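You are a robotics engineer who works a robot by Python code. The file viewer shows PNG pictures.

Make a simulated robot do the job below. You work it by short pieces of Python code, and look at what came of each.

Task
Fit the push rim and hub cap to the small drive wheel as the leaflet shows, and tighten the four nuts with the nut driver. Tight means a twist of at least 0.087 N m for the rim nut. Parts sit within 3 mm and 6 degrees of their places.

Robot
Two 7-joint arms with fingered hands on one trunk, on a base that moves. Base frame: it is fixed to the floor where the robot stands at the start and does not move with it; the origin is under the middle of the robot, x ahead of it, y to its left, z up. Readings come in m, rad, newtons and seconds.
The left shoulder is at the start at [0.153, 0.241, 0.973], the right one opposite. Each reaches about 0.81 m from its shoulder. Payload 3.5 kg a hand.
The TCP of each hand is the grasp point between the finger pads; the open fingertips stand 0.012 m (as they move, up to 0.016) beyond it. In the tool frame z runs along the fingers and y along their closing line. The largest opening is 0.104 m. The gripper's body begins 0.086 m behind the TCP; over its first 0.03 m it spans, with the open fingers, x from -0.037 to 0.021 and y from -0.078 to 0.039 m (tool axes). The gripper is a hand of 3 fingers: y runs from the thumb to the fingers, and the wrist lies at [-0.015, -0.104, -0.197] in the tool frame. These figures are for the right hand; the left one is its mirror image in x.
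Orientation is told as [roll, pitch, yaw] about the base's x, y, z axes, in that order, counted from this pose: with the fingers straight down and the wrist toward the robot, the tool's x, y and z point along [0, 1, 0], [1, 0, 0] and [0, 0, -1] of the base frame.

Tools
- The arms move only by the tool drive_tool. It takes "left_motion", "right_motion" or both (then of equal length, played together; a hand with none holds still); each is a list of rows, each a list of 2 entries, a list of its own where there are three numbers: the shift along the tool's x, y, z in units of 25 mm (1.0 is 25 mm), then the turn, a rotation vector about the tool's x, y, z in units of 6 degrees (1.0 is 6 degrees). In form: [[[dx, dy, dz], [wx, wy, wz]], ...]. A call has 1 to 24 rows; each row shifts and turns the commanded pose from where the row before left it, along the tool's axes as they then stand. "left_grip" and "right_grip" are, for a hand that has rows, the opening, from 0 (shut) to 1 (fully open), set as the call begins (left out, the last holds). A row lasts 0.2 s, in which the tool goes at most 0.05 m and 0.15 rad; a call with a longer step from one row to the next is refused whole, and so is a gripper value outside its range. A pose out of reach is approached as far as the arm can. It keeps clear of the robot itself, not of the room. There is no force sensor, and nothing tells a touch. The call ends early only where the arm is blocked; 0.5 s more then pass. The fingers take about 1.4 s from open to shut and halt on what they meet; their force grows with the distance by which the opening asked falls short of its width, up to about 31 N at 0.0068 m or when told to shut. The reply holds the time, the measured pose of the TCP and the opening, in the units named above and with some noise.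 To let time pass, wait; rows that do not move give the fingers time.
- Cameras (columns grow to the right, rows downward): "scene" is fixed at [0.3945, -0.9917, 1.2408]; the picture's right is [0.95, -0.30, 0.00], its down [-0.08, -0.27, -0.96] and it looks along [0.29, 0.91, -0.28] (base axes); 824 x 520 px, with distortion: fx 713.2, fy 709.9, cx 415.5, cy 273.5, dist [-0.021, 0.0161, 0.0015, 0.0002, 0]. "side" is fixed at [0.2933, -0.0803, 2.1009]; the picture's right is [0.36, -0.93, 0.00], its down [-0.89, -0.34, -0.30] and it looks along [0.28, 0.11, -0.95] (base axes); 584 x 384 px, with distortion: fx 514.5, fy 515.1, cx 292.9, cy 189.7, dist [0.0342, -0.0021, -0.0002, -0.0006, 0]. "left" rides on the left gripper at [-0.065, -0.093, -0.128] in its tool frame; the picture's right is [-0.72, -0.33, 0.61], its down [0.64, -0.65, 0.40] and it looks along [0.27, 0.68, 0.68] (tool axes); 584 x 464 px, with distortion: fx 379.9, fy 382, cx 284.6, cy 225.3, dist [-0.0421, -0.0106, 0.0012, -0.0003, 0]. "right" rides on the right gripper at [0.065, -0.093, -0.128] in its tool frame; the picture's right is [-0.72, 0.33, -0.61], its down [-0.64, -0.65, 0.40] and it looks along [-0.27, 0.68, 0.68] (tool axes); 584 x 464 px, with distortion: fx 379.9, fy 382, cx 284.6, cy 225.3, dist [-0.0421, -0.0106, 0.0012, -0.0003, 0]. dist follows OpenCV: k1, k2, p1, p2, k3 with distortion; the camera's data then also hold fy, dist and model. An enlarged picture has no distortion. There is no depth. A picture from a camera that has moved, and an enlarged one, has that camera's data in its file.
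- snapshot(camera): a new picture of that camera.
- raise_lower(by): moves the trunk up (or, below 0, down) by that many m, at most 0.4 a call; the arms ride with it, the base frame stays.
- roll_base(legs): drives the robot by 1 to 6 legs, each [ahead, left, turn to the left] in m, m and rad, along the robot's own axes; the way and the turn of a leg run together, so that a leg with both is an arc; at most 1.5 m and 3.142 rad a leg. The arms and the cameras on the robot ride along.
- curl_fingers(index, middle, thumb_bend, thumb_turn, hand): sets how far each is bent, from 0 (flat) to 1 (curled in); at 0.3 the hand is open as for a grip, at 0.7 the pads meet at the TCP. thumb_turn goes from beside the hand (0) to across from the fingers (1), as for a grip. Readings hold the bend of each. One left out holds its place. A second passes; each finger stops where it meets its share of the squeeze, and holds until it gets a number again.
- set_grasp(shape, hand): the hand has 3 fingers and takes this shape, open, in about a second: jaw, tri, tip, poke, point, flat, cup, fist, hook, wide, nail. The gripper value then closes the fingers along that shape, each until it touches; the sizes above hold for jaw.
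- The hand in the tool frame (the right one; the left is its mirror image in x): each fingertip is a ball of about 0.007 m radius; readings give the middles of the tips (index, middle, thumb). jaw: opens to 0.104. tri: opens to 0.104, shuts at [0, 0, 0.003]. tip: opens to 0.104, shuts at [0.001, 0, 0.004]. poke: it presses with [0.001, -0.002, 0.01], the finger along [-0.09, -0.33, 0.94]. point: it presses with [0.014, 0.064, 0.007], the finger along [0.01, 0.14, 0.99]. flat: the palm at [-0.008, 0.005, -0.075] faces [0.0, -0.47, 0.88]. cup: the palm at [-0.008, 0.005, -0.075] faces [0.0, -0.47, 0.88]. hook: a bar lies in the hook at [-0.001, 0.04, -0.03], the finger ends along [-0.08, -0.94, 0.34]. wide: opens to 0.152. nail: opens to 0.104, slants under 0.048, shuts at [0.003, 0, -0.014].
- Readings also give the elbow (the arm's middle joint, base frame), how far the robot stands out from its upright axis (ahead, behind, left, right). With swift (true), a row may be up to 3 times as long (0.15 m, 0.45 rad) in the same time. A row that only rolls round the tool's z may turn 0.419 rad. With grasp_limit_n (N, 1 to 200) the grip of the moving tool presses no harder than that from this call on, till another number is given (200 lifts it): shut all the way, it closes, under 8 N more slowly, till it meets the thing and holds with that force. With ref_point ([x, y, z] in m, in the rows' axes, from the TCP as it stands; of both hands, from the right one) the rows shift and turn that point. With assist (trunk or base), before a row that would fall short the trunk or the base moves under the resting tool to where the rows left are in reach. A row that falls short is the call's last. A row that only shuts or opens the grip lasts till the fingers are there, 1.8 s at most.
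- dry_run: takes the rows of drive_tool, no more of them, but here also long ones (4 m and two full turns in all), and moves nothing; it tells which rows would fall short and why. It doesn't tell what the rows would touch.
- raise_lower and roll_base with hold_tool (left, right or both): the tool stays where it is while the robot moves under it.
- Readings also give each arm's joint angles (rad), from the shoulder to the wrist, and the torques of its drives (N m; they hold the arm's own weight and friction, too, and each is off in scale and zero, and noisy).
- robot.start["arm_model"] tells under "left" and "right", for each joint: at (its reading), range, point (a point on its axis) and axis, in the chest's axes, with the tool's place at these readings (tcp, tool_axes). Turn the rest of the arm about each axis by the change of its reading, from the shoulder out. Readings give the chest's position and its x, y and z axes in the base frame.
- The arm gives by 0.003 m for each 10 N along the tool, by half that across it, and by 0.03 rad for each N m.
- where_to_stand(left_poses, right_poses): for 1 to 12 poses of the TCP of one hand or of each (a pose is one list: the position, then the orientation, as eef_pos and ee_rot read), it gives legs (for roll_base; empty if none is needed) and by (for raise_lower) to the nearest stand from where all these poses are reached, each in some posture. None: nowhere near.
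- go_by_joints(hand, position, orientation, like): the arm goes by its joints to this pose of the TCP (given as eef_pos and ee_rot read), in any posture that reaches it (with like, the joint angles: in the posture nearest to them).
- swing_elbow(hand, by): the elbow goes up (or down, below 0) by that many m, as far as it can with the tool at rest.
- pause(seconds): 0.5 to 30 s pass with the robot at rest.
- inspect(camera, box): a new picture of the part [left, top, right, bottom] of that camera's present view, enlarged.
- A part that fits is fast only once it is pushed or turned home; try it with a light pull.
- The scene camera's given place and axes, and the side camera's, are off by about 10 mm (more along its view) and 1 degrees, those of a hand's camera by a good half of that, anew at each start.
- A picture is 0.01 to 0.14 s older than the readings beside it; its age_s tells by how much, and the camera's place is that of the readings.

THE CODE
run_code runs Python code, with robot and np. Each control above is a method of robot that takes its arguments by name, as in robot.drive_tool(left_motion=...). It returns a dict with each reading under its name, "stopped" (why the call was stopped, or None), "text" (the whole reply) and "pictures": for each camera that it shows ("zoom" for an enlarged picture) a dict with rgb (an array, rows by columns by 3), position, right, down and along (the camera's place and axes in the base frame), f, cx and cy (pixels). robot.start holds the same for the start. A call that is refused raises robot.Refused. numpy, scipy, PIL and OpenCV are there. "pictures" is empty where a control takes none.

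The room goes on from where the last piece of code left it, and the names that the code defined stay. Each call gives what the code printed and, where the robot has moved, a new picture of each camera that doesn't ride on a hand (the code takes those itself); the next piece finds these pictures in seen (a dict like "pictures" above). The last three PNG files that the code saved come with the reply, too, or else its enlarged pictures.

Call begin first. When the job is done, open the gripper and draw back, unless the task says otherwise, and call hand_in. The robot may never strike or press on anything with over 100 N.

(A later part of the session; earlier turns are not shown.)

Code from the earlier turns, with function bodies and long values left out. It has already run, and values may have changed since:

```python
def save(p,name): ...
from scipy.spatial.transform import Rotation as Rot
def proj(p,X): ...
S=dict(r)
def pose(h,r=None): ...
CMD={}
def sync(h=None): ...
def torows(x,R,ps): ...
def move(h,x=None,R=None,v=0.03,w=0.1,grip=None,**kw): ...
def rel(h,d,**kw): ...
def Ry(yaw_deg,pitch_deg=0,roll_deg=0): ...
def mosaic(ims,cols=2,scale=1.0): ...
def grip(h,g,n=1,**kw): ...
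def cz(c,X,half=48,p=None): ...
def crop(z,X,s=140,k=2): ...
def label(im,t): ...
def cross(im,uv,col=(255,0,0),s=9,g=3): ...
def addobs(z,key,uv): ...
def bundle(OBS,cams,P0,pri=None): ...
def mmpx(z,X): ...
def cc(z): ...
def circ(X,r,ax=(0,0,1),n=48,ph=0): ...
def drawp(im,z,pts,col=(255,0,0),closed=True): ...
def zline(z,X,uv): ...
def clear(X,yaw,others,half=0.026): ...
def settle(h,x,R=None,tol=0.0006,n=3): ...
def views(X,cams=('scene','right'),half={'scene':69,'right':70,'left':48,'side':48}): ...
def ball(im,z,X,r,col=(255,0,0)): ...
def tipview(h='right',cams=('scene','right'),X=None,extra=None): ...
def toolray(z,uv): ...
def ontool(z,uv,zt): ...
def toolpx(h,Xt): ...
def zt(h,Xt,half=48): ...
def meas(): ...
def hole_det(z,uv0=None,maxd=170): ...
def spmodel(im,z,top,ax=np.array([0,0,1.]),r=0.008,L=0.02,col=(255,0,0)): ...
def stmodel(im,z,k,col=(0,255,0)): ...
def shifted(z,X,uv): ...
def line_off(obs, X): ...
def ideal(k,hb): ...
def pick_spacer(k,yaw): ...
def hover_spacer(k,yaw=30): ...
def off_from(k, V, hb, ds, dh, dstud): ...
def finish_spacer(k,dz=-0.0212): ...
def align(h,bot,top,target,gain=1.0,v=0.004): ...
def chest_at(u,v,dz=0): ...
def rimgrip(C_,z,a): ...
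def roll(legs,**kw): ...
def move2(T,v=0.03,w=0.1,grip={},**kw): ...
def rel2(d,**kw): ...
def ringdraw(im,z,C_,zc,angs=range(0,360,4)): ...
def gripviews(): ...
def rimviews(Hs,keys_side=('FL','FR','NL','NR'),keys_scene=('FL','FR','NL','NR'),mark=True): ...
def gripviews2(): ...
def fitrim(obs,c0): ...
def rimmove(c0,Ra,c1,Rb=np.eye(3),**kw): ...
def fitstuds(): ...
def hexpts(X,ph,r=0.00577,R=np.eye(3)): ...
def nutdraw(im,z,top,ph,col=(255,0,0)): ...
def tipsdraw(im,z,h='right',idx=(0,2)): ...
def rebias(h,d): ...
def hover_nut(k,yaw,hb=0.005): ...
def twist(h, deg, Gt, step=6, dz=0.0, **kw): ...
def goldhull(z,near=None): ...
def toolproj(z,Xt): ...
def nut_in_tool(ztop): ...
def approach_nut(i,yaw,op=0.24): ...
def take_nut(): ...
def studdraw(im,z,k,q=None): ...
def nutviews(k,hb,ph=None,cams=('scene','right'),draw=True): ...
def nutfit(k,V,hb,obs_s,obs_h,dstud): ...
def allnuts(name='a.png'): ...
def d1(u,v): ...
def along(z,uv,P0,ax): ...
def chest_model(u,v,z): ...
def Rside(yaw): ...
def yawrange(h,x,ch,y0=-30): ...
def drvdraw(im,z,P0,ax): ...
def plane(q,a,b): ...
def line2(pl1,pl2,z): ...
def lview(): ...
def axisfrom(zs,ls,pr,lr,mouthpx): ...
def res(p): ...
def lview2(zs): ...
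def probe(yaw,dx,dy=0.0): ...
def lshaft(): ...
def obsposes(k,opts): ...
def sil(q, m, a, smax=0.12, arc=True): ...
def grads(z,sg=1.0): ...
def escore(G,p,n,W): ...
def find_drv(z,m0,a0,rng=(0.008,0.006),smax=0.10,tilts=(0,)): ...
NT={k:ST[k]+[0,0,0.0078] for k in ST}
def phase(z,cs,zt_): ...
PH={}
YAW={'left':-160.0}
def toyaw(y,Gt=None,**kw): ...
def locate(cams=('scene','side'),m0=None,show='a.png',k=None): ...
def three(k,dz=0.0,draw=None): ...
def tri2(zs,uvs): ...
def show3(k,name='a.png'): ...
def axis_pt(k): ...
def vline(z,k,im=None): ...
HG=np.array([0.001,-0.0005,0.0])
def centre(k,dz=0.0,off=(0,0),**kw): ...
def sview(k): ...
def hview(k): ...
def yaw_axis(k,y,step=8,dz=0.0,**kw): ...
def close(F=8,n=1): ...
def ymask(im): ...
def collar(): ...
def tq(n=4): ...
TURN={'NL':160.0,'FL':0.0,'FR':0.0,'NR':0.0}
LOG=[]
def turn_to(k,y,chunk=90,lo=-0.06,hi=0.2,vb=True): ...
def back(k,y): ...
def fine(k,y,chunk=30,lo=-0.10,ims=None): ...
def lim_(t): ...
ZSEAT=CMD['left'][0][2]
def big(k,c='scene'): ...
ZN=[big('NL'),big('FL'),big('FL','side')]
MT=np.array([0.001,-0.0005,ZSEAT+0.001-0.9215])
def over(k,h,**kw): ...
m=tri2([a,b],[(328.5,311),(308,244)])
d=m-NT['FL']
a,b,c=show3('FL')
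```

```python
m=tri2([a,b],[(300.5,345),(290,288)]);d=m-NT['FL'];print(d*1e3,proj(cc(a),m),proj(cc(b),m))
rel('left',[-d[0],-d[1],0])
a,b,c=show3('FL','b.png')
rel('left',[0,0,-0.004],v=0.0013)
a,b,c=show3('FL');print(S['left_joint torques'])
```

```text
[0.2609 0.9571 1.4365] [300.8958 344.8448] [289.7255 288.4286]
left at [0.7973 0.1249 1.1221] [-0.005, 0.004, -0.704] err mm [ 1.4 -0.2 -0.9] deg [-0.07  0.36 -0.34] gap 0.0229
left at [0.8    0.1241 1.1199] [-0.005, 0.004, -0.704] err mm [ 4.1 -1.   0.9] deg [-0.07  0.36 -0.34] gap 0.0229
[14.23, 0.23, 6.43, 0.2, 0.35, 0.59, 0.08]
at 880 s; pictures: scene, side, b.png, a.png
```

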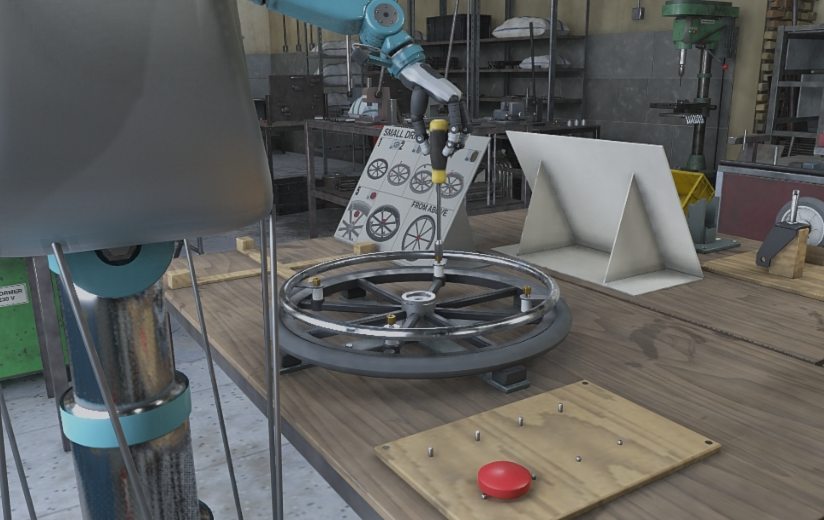

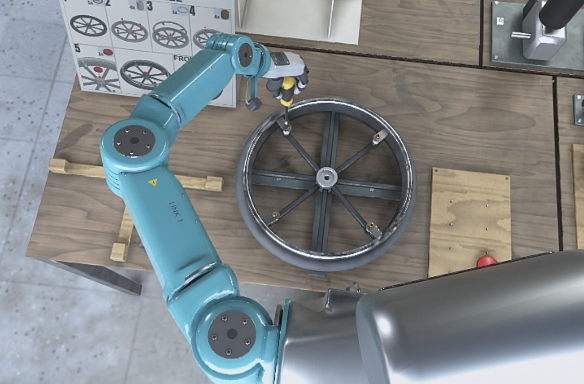

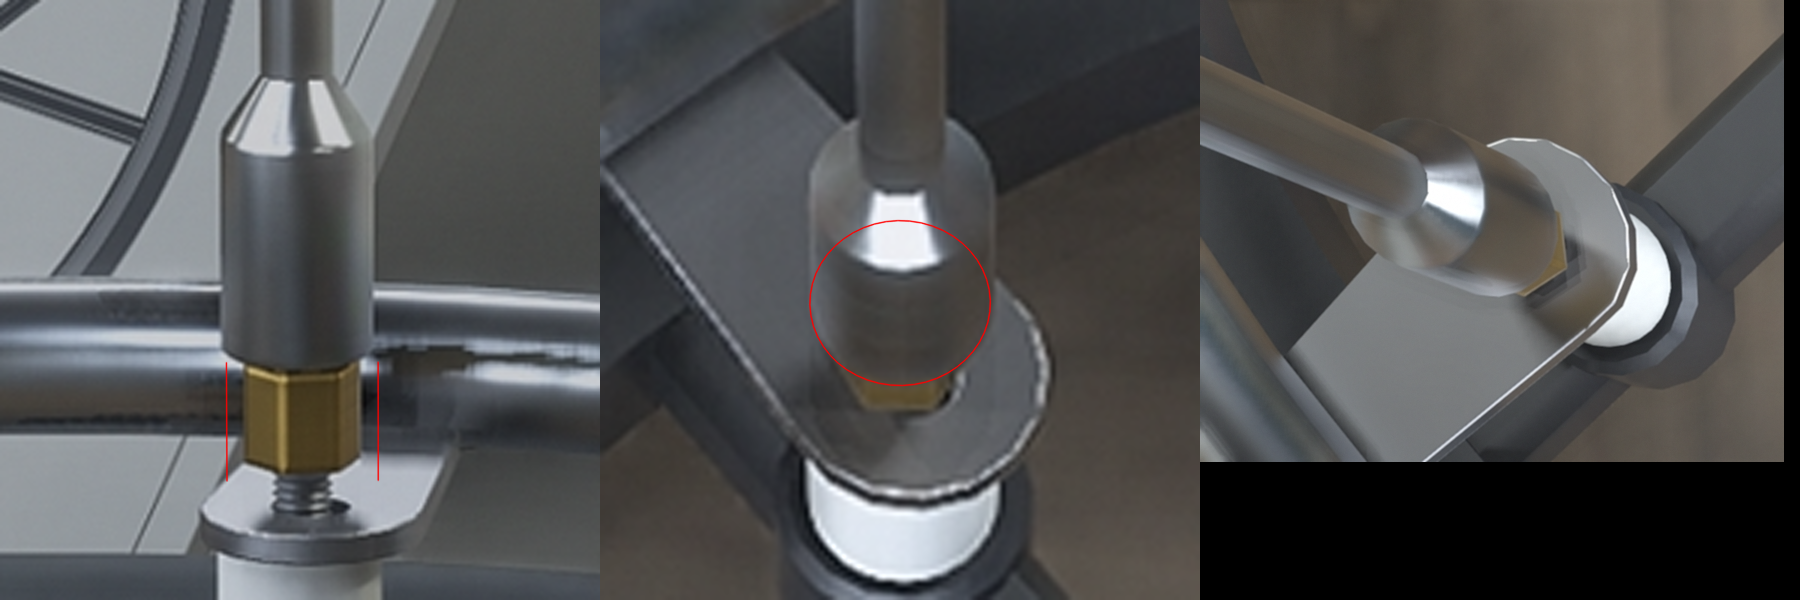

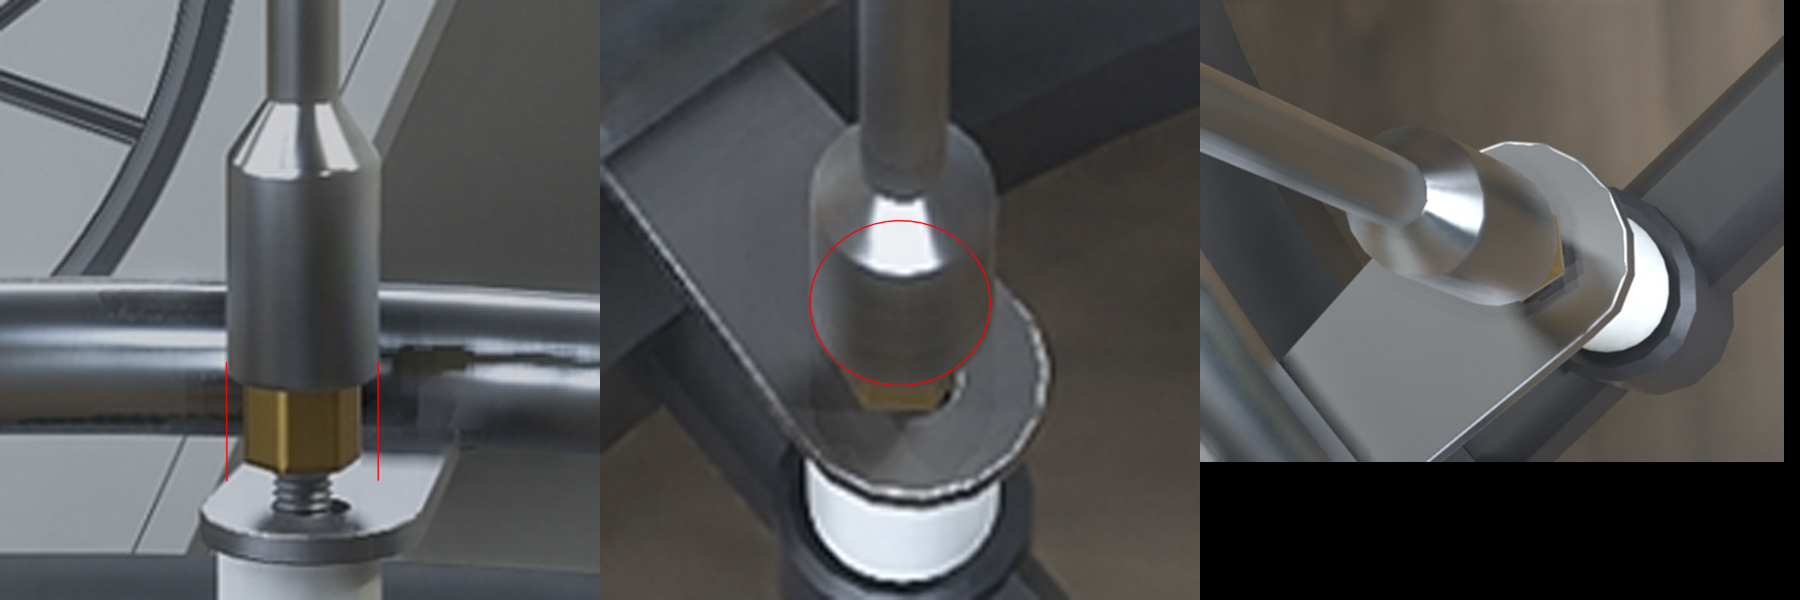

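```python
rel('left',[0,0,-0.003],v=0.0015)
a,b,c=show3('FL');print(tq(3).round(2))
```

```text
left at [0.7984 0.1248 1.1155] [-0.005, 0.004, -0.704] err mm [ 2.5 -0.3 -0.5] deg [-0.07  0.36 -0.34] gap 0.0229
[14.23  0.34  6.6   0.12  0.39  0.52  0.03]
at 881 s; pictures: scene, side, a.png
```

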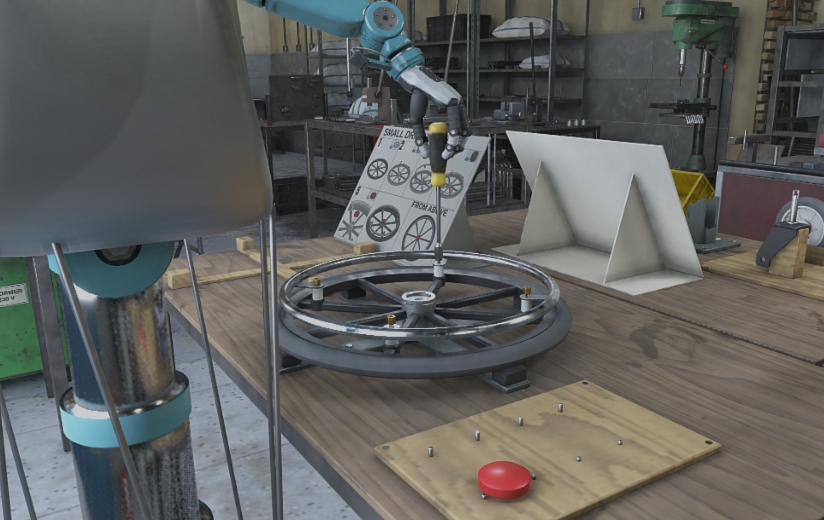

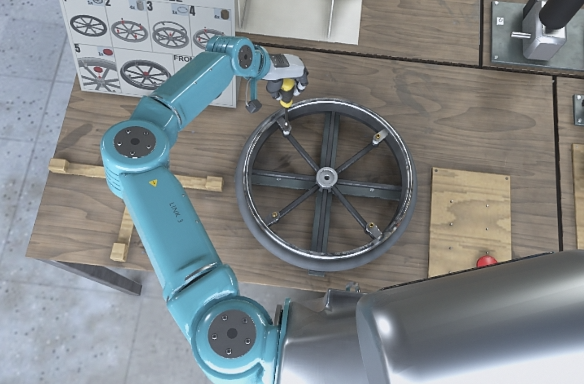

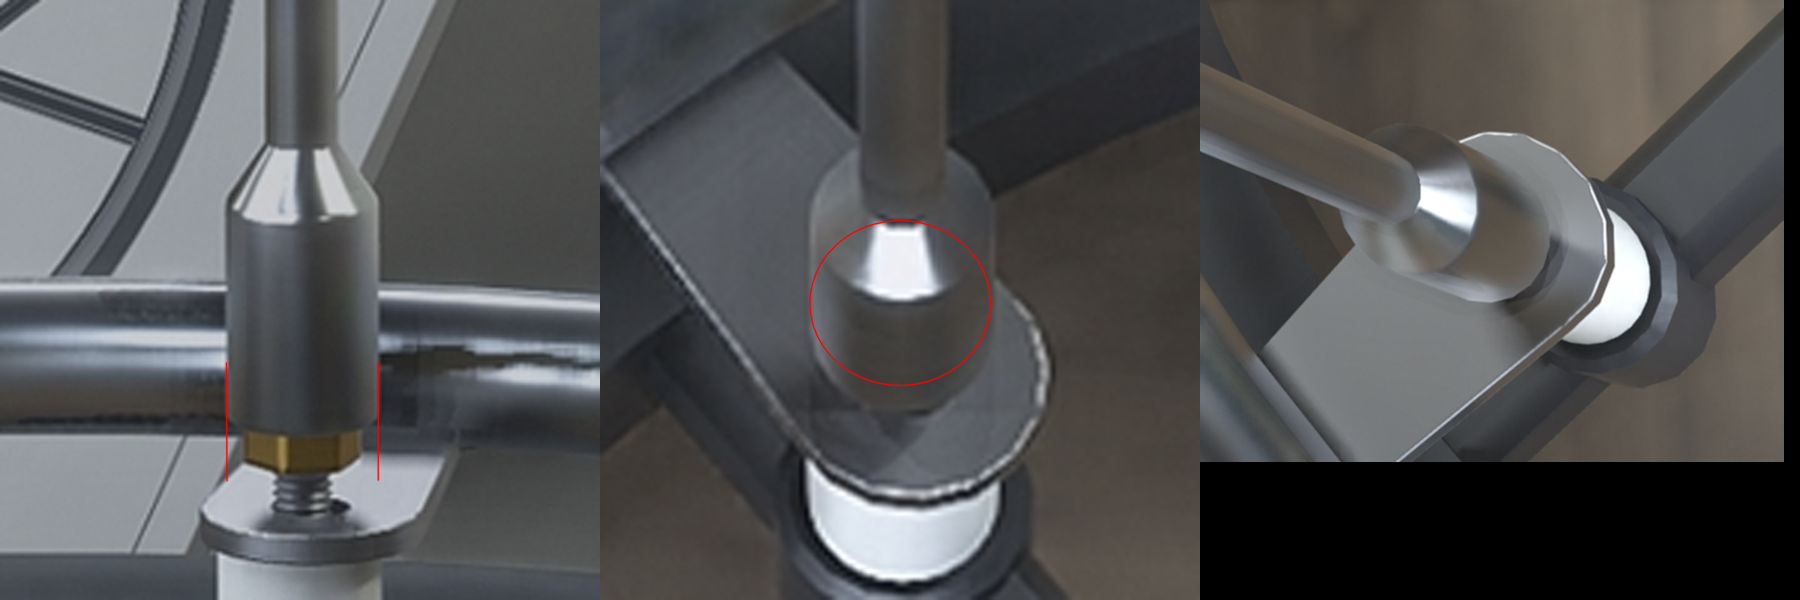

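```python
centre('FL',-0.0055,off=(-0.001,0))
def dry_yaw(y):
    x,R=CMD['left'];deg=YAW['left']-y;p=x+R@(HG+[0,0,0.19]);n=min(24,int(np.ceil(abs(deg)/8)));ps=[]
    for i in range(1,n+1):
        dR=Rot.from_rotvec([0,0,-np.radians(deg)*i/n]).as_matrix();ps.append((p+dR@(x-p),dR@R))
    return robot.dry_run(left_motion=torows(*CMD['left'],ps))['text']
print(dry_yaw(-110));print(dry_yaw(110))
hv,im=hview('FL')
save(mosaic([sview('FL'),im,lview()[1]],3),'a.png');print(tq(3).round(2))
```

```text
left at [0.8003 0.1254 1.1089] [-0.007, 0.004, -0.704] err mm [ 2.2 -1.1 -1.6] deg [-0.16  0.43 -0.34] gap 0.0229
left hand would fall short: row 6, 7 (row 6: the arm is stretched; short by 0.001 m and 0.14 rad; the last pose is in reach with the trunk moved by -0.1 m; with assist the robot looks for a place from which the rows are in reach)
left fingertips at the last pose, as now bent (base frame): [[0.787, 0.109, 1.106], [0.805, 0.106, 1.107], [0.8, 0.145, 1.107]]
every row is in reach
left fingertips at the last pose, as now bent (base frame): [[0.797, 0.148, 1.106], [0.781, 0.139, 1.107], [0.81, 0.112, 1.107]]
[14.58  0.79  6.41  0.15  0.42  0.47  0.  ]
at 883 s; pictures: scene, side, a.png
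```

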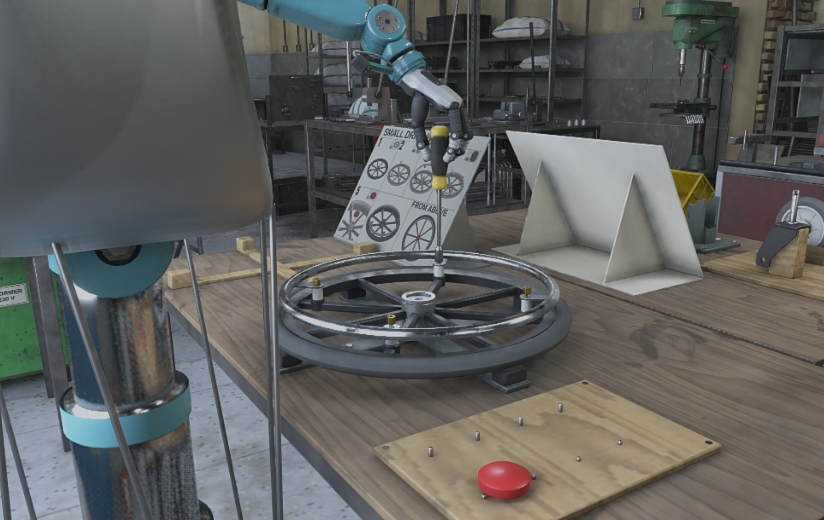

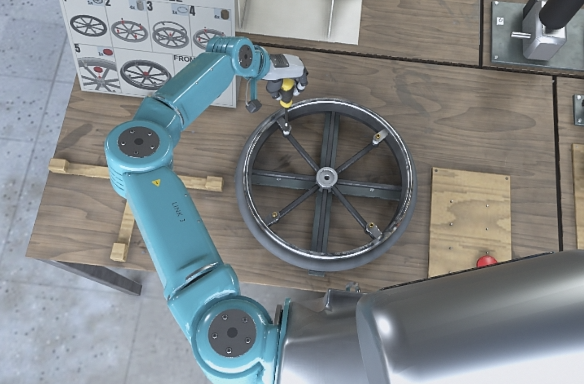

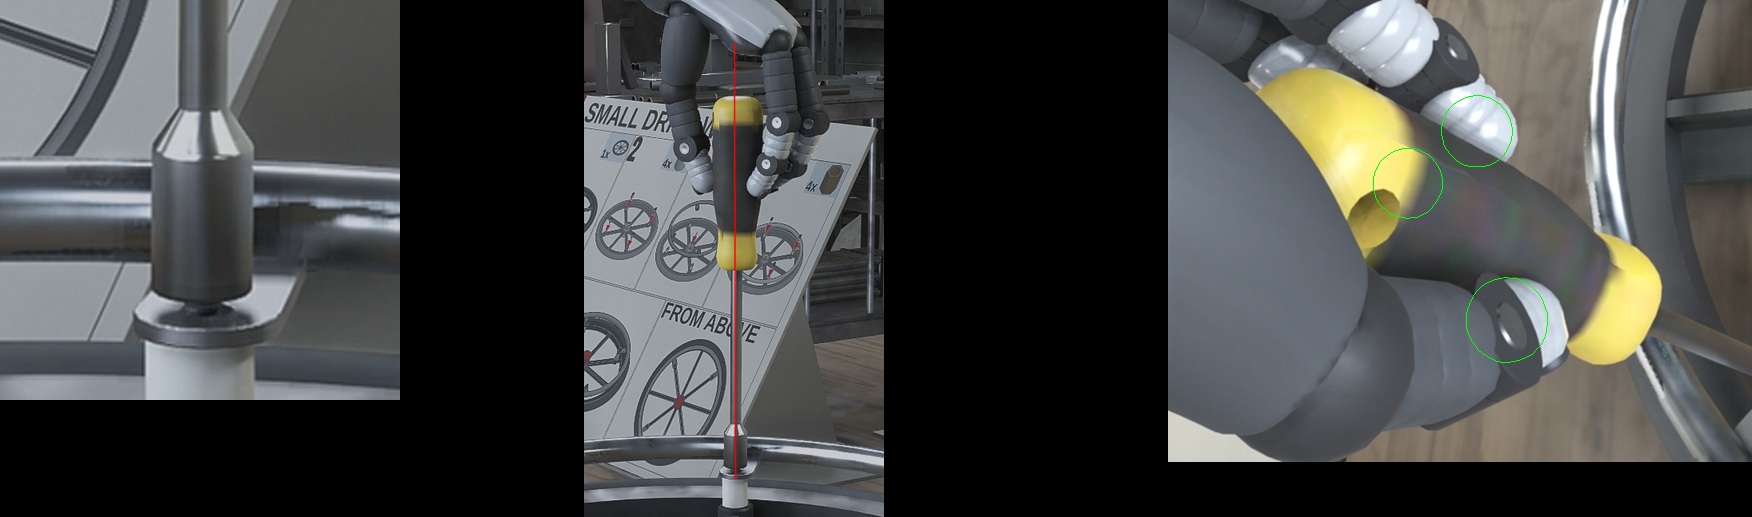

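```python
def back(k,y,ref=(458,311),z=None):
    grip('left',0.36,n=2);grip('left',0.62,n=2)
    yaw_axis(k,y,quiet=True,dz=0 if z is None else z-CMD['left'][0][2])
    c,z_=collar();print('back to',y,'collar',None if c is None else c.round(0),'err',((pose('left')[0]-CMD['left'][0])*1e3).round(1),'t',S['time_s']);LOG.append(z_)
    return c is not None and np.linalg.norm(c-np.array(ref))<24
ok=turn_to('FL',-80)
for i in range(3):
    if not ok:break
    ok=back('FL',100,z=1.1065)
    if not ok:break
    print('gap',close(8));ok=turn_to('FL',-80)
print(ok,S['left_joint angles'],S['chest position'])
hv,im=hview('FL')
save(mosaic([sview('FL'),im,lview()[1]],3),'a.png')
```

```text
turned 26.0 [(-80, 0.03, 0.023)]
back to 100 collar [454. 301.] err [ 1.5 -1.4 -0.9] t 891.5
gap 0.0254
  turned 206.0 [(10, 0.0, 0.0231), (-80, 0.01, 0.023)]
back to 100 collar [455. 307.] err [ 0.  -0.6 -0.7] t 907.3
gap 0.0237
  turned 386.0 [(10, 0.02, 0.0222), (-80, 0.02, 0.023)]
back to 100 collar [457. 308.] err [ 0.5 -0.1 -0.6] t 924.6
gap 0.0235
  turned 566.0 [(10, -0.02, 0.0224), (-80, 0.13, 0.0223)]
True [1.307, 0.548, -1.592, 0.726, 2.215, -1.133, -1.457] [0.3222, -0.2482, 1.4563]
at 933 s; pictures: scene, side, a.png
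```

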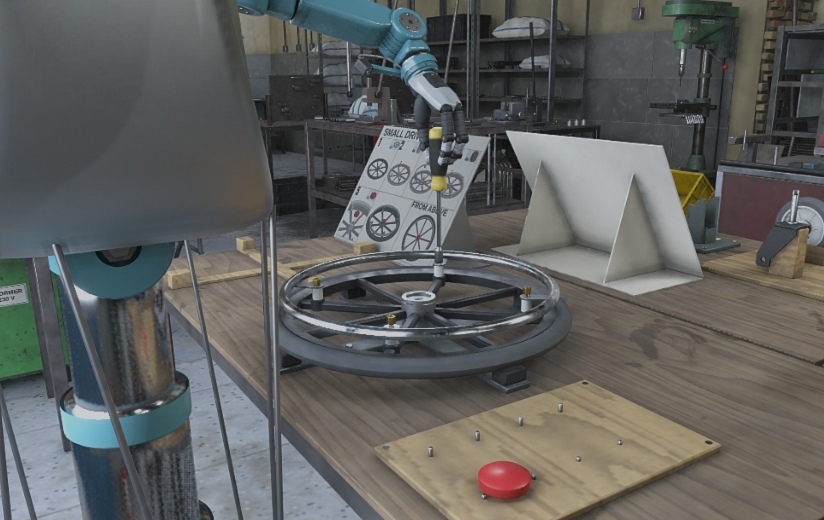

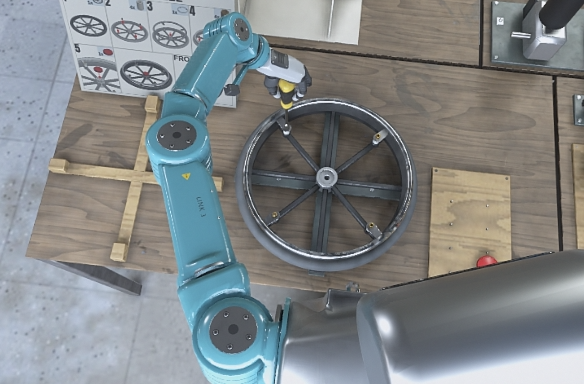

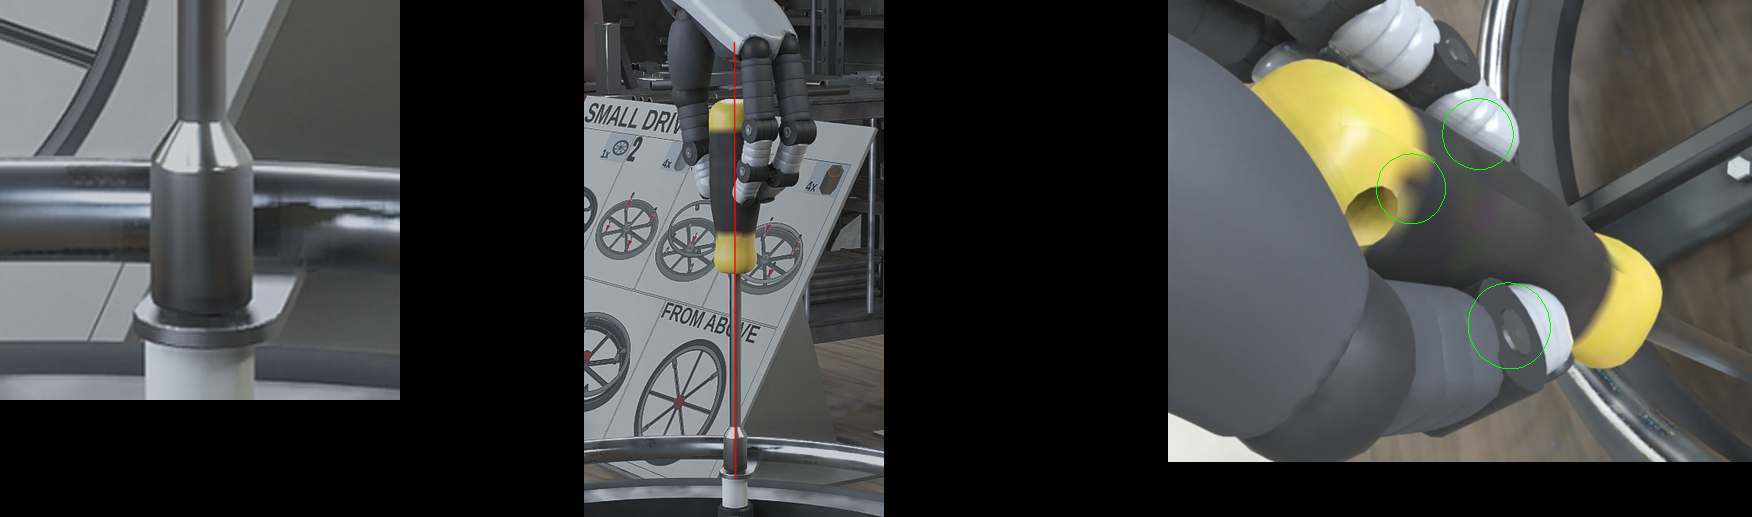

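```python
for i in range(5):
    ok=back('FL',100)
    if not ok:break
    print('gap',close(8));ok=turn_to('FL',-80,lo=-0.08)
    if not ok:break
print(ok,S['left_joint angles'],S['chest position'])
hv,im=hview('FL')
save(mosaic([sview('FL'),im,lview()[1]],3),'a.png')
```

```text
back to 100 collar [457. 301.] err [ 1.5 -1.6 -1.1] t 940.6
gap 0.0245
  turned 746.0 [(10, -0.01, 0.0239), (-80, 0.06, 0.0241)]
back to 100 collar [461. 309.] err [ 1.4 -1.1 -0.4] t 957.1
gap 0.0272
  turned 926.0 [(10, 0.08, 0.0267), (-80, 0.09, 0.0262)]
back to 100 collar [459. 302.] err [ 2.8 -0.8  0.8] t 973.6
gap 0.0273
  turned 1106.0 [(10, -0.03, 0.0256), (-80, -0.04, 0.0257)]
back to 100 collar [452. 297.] err [ 2.5 -2.9 -0.5] t 989.7
gap 0.0259
  turned 1286.0 [(10, 0.02, 0.0247), (-80, -0.04, 0.0246)]
back to 100 collar [452. 300.] err [ 2.6 -2.  -0.4] t 1006.0
gap 0.0272
  turned 1466.0 [(10, 0.09, 0.026), (-80, 0.08, 0.0256)]
True [1.29, 0.539, -1.559, 0.714, 2.185, -1.133, -1.452] [0.321, -0.2469, 1.4576]
at 1015 s; pictures: scene, side, a.png
```

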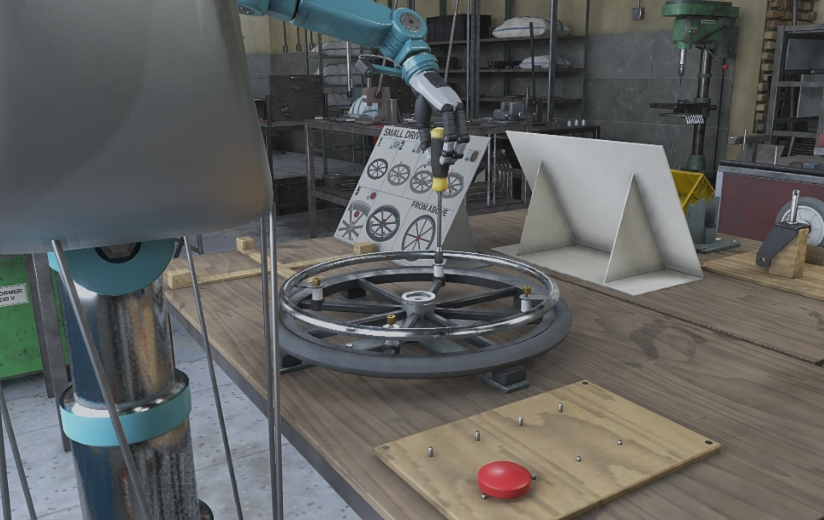

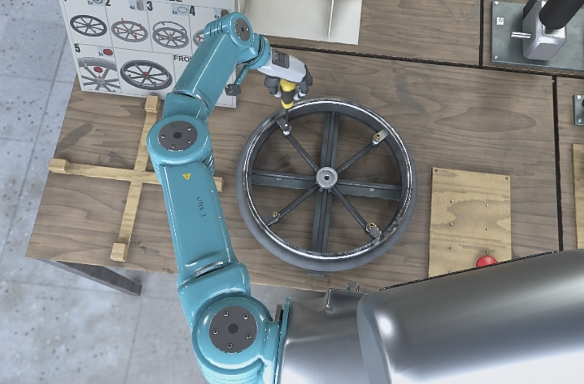

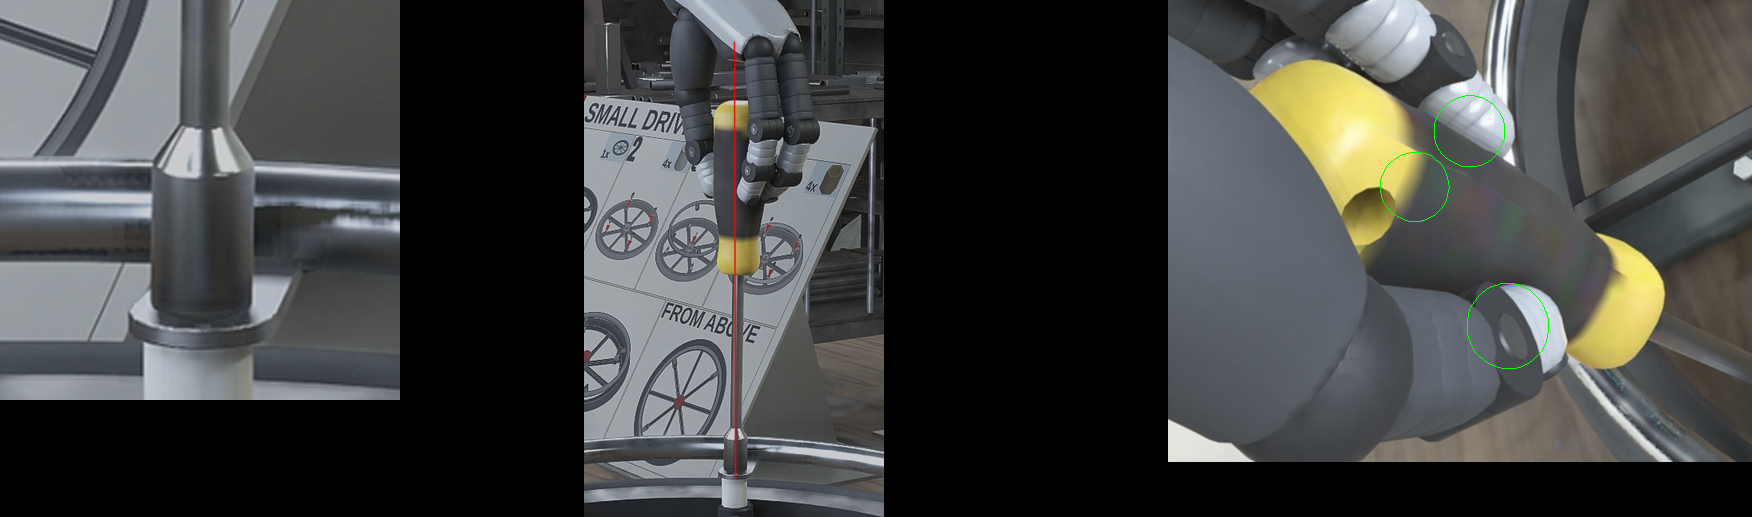

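```python
def tighten(k,yend,goal=-0.165,coarse=30):
    ims=[lim_('start')];loaded=False;res=False
    while YAW['left']>yend+1e-6:
        y1=max(yend,YAW['left']-(9 if loaded else coarse));d=YAW['left']-y1
        yaw_axis(k,y1,quiet=True,step=3 if loaded else 5);TURN[k]+=d
        t=tq(6 if loaded else 4)
        if not loaded and t[6]<-0.045: loaded=True
        print('  yaw',y1,'turned',TURN[k],'tq',t[4:].round(3),'gap',S['left_finger_gap'],[tuple(p[:2]) for p in S['left_fingertips']])
        ims.append(lim_(str(y1)))
        if t[6]<goal or not 0.019<S['left_finger_gap']<0.035: res=True;break
    save(mosaic(ims[-15:],5),'a.png');return res
grip('left',0.36,n=2);rel('left',[-0.0015,0.001,0],quiet=True)
assert back('FL',100)
print('gap',close(9));grip('left',0.0,n=2,grasp_limit_n=13)
print(tighten('FL',-80));save(sview('FL'),'b.png')
```

```text
back to 100 collar [462. 305.] err [ 2.4 -2.  -0.9] t 1023.5
gap 0.0266
  yaw 70 turned 1496.0 tq [-0.455 -0.272  0.045] gap 0.0239 [(-0.0078, 0.0187), (0.008, 0.0172), (-0.0008, -0.0202)]
  yaw 40 turned 1526.0 tq [-0.202 -0.042  0.   ] gap 0.0239 [(-0.0078, 0.0187), (0.008, 0.0172), (-0.0002, -0.0207)]
  yaw 10 turned 1556.0 tq [-0.28   0.153  0.038] gap 0.0242 [(-0.0078, 0.0187), (0.0091, 0.0164), (0.0002, -0.0208)]
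  yaw -20 turned 1586.0 tq [-0.032  0.262  0.018] gap 0.0242 [(-0.0078, 0.0187), (0.0091, 0.0164), (0.0002, -0.0208)]
  yaw -50 turned 1616.0 tq [0.225 0.358 0.055] gap 0.0247 [(-0.0078, 0.0187), (0.0091, 0.0164), (0.0006, -0.021)]
  yaw -80 turned 1646.0 tq [0.548 0.058 0.07 ] gap 0.024 [(-0.0078, 0.0187), (0.0091, 0.0164), (0.0002, -0.021)]
False
at 1042 s; pictures: scene, side, a.png, b.png
```

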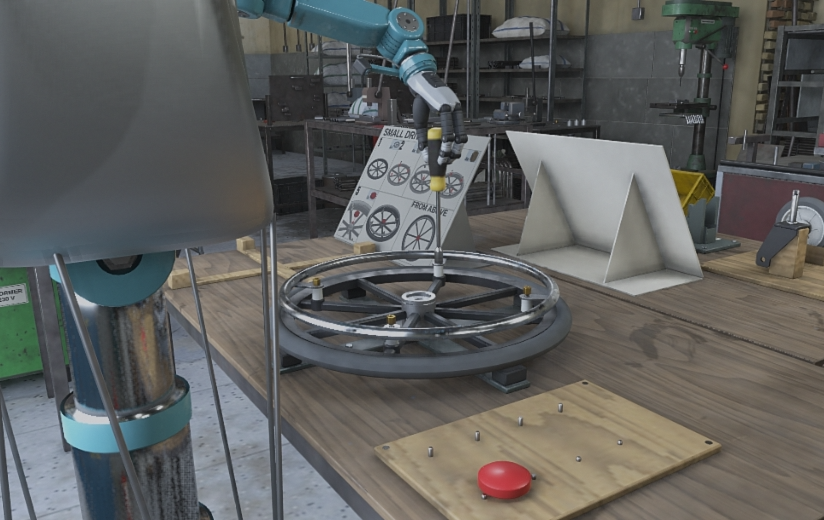

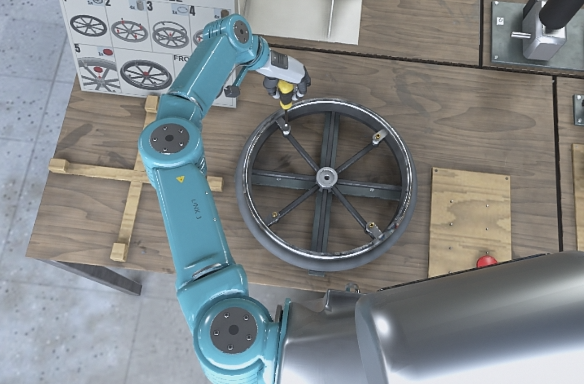

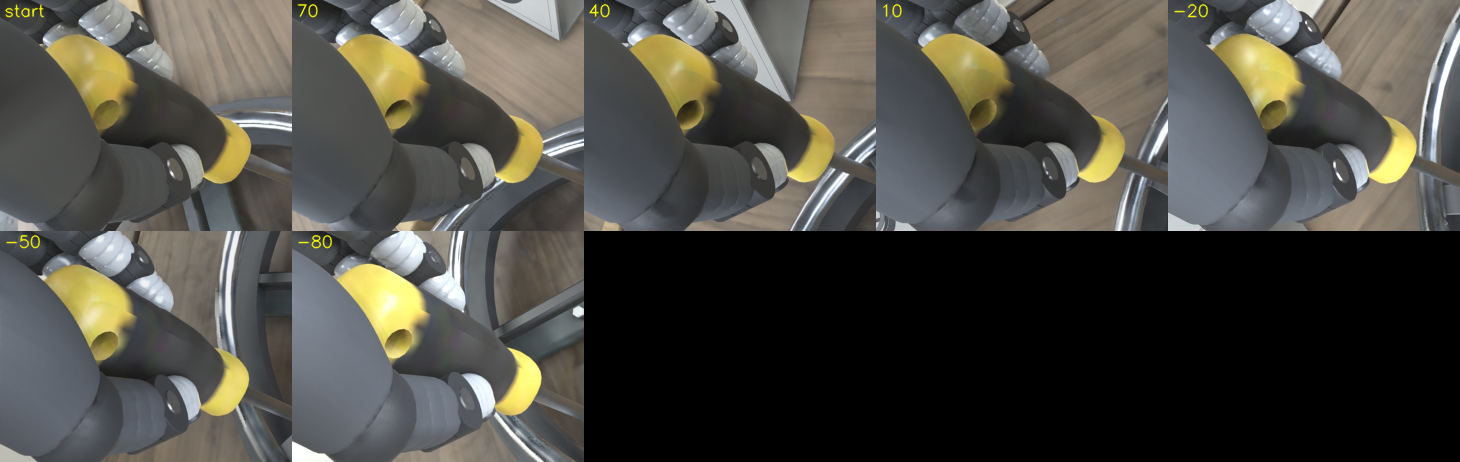

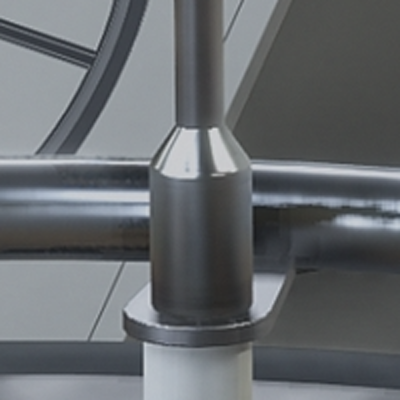

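```python
assert back('FL',100)
print('gap',close(9));grip('left',0.0,n=2,grasp_limit_n=13)
print(tighten('FL',-80,coarse=20));save(sview('FL'),'b.png')
```

```text
back to 100 collar [470. 308.] err [ 0.5 -1.1 -2.5] t 1050.1
gap 0.0261
  yaw 80 turned 1666.0 tq [-0.445 -0.35   0.03 ] gap 0.025 [(-0.0085, 0.0182), (0.0091, 0.0158), (-0.0002, -0.0213)]
  yaw 60 turned 1686.0 tq [-0.298 -0.17  -0.015] gap 0.025 [(-0.0085, 0.0182), (0.0091, 0.0158), (-0.0013, -0.0216)]
  yaw 40 turned 1706.0 tq [-0.41  -0.082  0.018] gap 0.0235 [(-0.0093, 0.0192), (0.0091, 0.0158), (0.0005, -0.0218)]
  yaw 20 turned 1726.0 tq [-0.392  0.095  0.02 ] gap 0.0225 [(-0.0088, 0.0188), (0.0082, 0.0168), (0.0005, -0.0218)]
  yaw 0 turned 1746.0 tq [-0.322  0.47   0.012] gap 0.0224 [(-0.0093, 0.0182), (0.0082, 0.0168), (-0.0014, -0.0215)]
  yaw -20 turned 1766.0 tq [-0.065  0.662 -0.018] gap 0.0225 [(-0.0093, 0.0182), (0.0082, 0.0168), (-0.0019, -0.0222)]
  yaw -40 turned 1786.0 tq [ 0.17   0.442 -0.045] gap 0.0224 [(-0.0093, 0.0182), (0.0082, 0.0168), (-0.0002, -0.0221)]
  yaw -60 turned 1806.0 tq [ 0.475 -0.208 -0.058] gap 0.0224 [(-0.0093, 0.0182), (0.0082, 0.0168), (-0.0002, -0.0221)]
  yaw -69 turned 1815.0 tq [ 0.537 -0.395 -0.063] gap 0.0215 [(-0.0093, 0.0182), (0.0082, 0.0168), (-0.0002, -0.0221)]
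  yaw -78 turned 1824.0 tq [ 0.517 -0.655 -0.048] gap 0.0217 [(-0.0093, 0.0182), (0.0082, 0.0168), (-0.0002, -0.0221)]
  yaw -80 turned 1826.0 tq [ 0.463 -0.693 -0.075] gap 0.0217 [(-0.0093, 0.0182), (0.0082, 0.0168), (-0.0002, -0.0221)]
False
at 1079 s; pictures: scene, side, a.png, b.png
```

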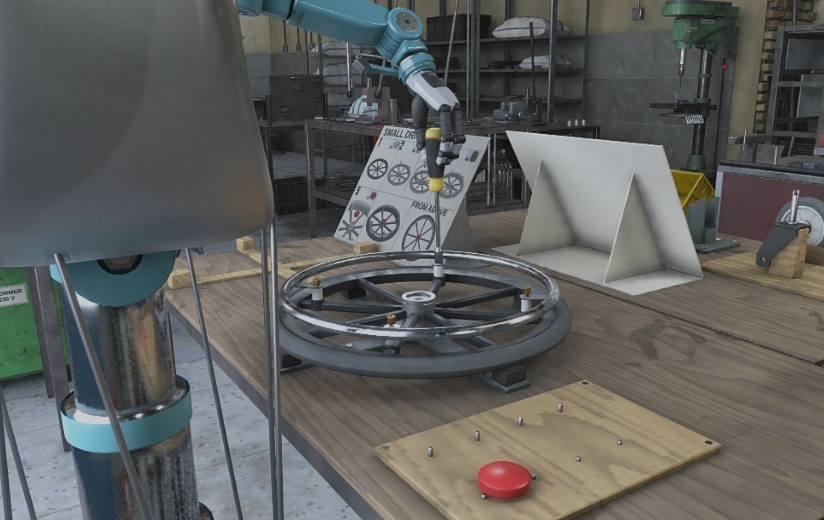

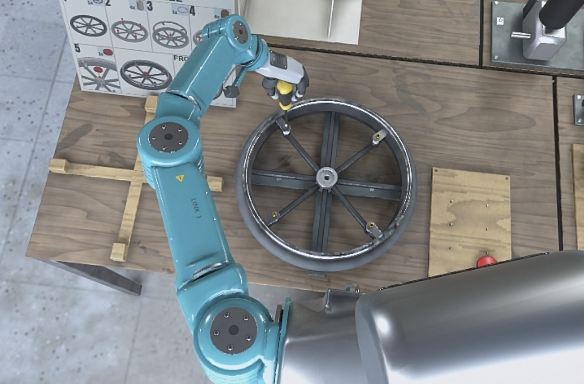

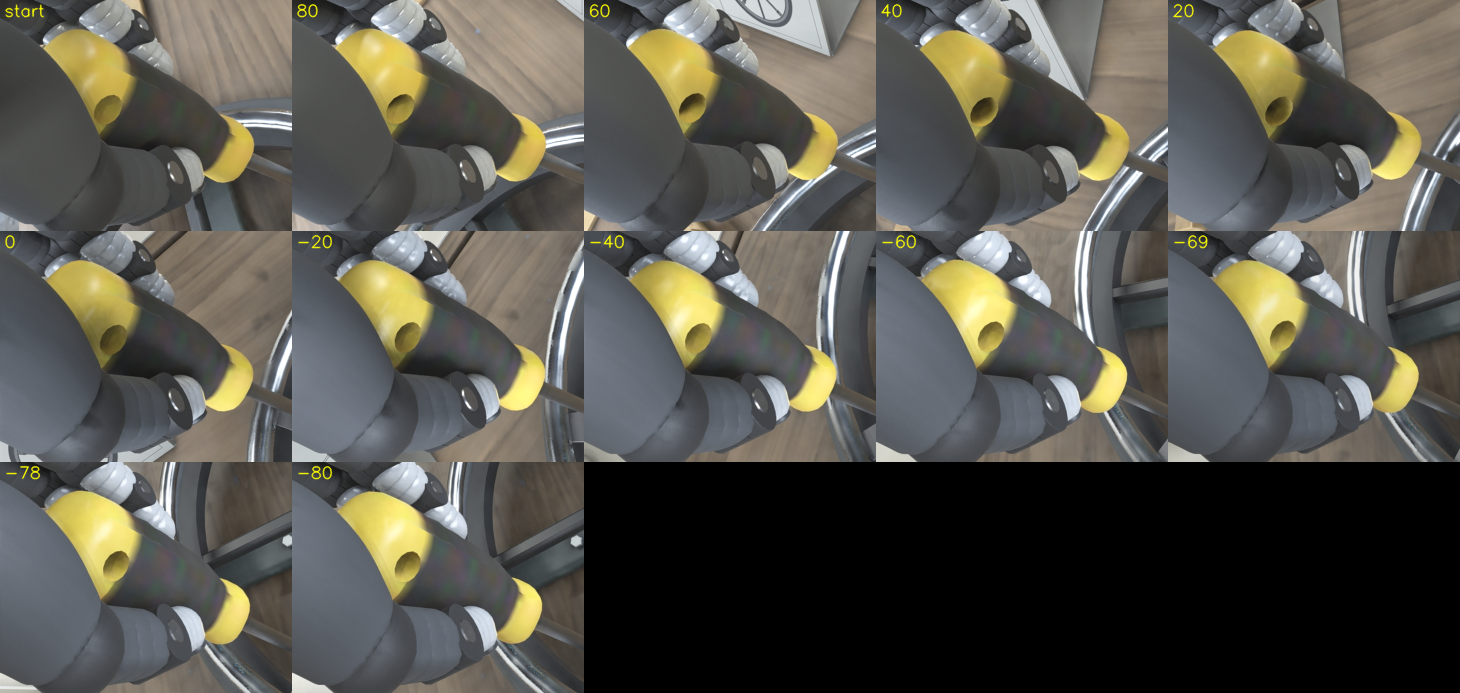

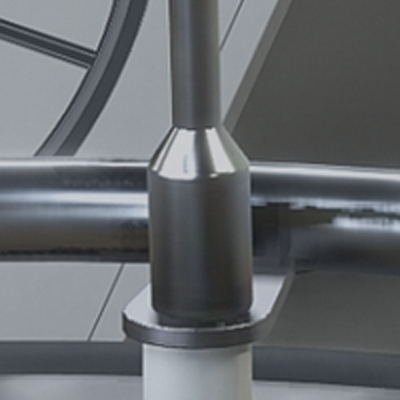

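```python
rel('left',[0.002,-0.0005,0],quiet=True);print(tq(4).round(3))
assert back('FL',100)
print('free',tq(4).round(3))
print('gap',close(9));grip('left',0.0,n=2,grasp_limit_n=13)
print(tighten('FL',-20,coarse=10));hv,im=hview('FL');save(mosaic([sview('FL'),im],2),'b.png')
```

```text
[15.905  0.448  5.295  0.662  0.602 -0.382 -0.055]
back to 100 collar [464. 309.] err [-0.4 -0.3 -1. ] t 1088.7
free [16.172 -0.252  3.418 -0.208 -0.47  -0.322  0.025]
gap 0.0274
  yaw 90 turned 1836.0 tq [-0.445 -0.373 -0.078] gap 0.0248 [(-0.0078, 0.0184), (0.0088, 0.017), (-0.0027, -0.0213)]
  yaw 81 turned 1845.0 tq [-0.56  -0.577 -0.188] gap 0.0245 [(-0.0078, 0.0184), (0.0108, 0.0165), (-0.0042, -0.0215)]
True
at 1098 s; pictures: scene, side, a.png, b.png
```

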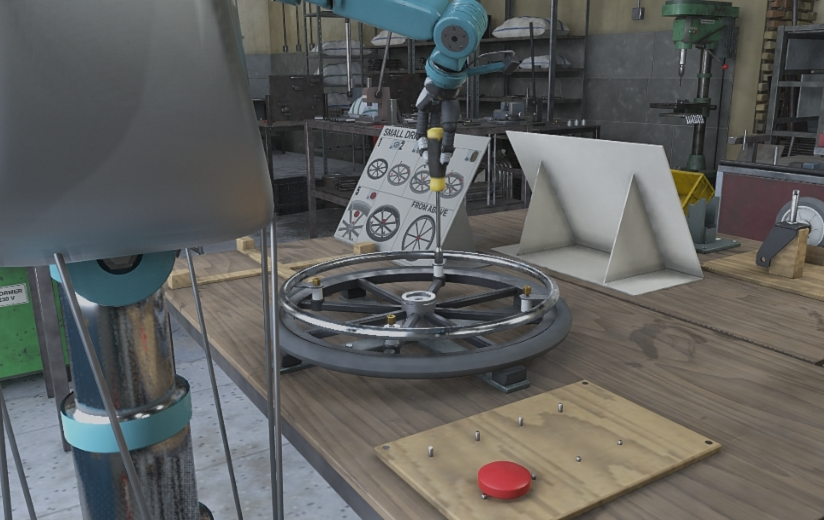

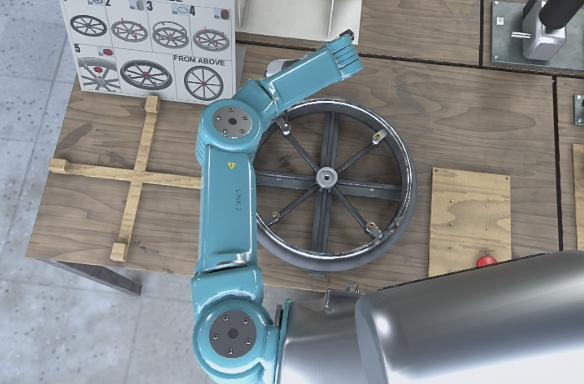

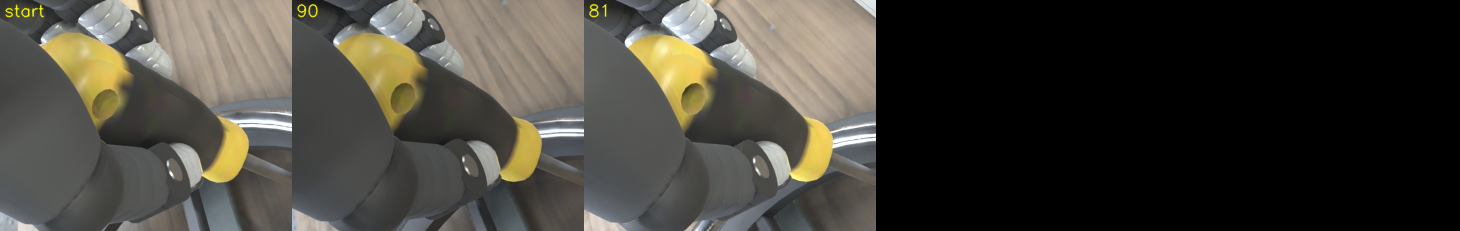

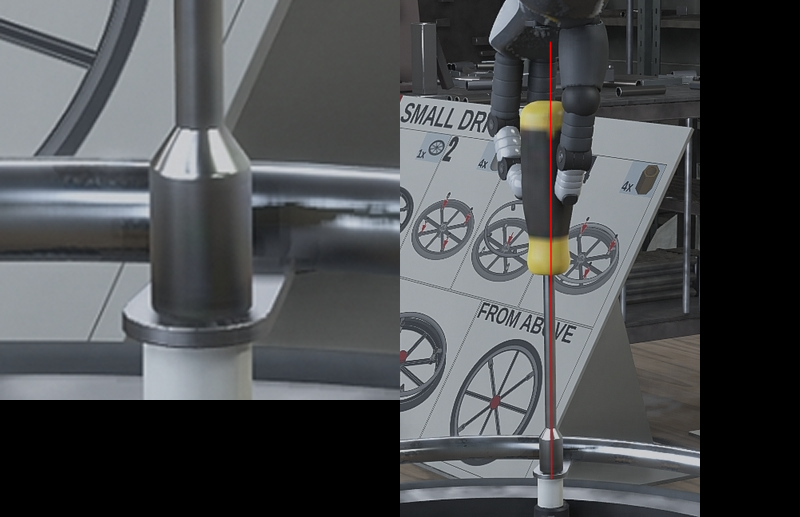

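```python
ims=[lim_('81')]
rel('left',[0.003,-0.001,0]);print(tq(6).round(3),[tuple(p[:2]) for p in S['left_fingertips']]);ims.append(lim_('centred'))
for i in range(2):
    y1=YAW['left']-6;yaw_axis('FL',y1,quiet=True,step=3);TURN['FL']+=6;t=tq(6);print(y1,t.round(3),[tuple(p[:2]) for p in S['left_fingertips']],S['left_finger_gap']);ims.append(lim_(str(y1)))
    if t[6]<-0.18:break
save(mosaic(ims,4),'a.png');hv,im=hview('FL');save(mosaic([sview('FL'),im],2),'b.png')
```

```text
left at [0.8016 0.1277 1.1054] [0.004, 0.0, 1.681] err mm [-1.2  0.1 -1.1] deg [-0.02  0.23  1.31] gap 0.0248
[17.213 -0.955  5.145  0.083 -0.74  -0.257 -0.122] [(-0.0078, 0.0184), (0.0106, 0.016), (-0.0014, -0.0213)]
75 [17.043 -0.667  5.465 -0.225 -0.868 -0.21  -0.142] [(-0.0093, 0.0192), (0.0094, 0.0181), (-0.0014, -0.0213)] 0.0243
69 [17.055 -1.29   5.988  0.1   -0.75  -0.017 -0.138] [(-0.0093, 0.0192), (0.0094, 0.0181), (-0.0014, -0.0213)] 0.0243
at 1104 s; pictures: scene, side, a.png, b.png
```

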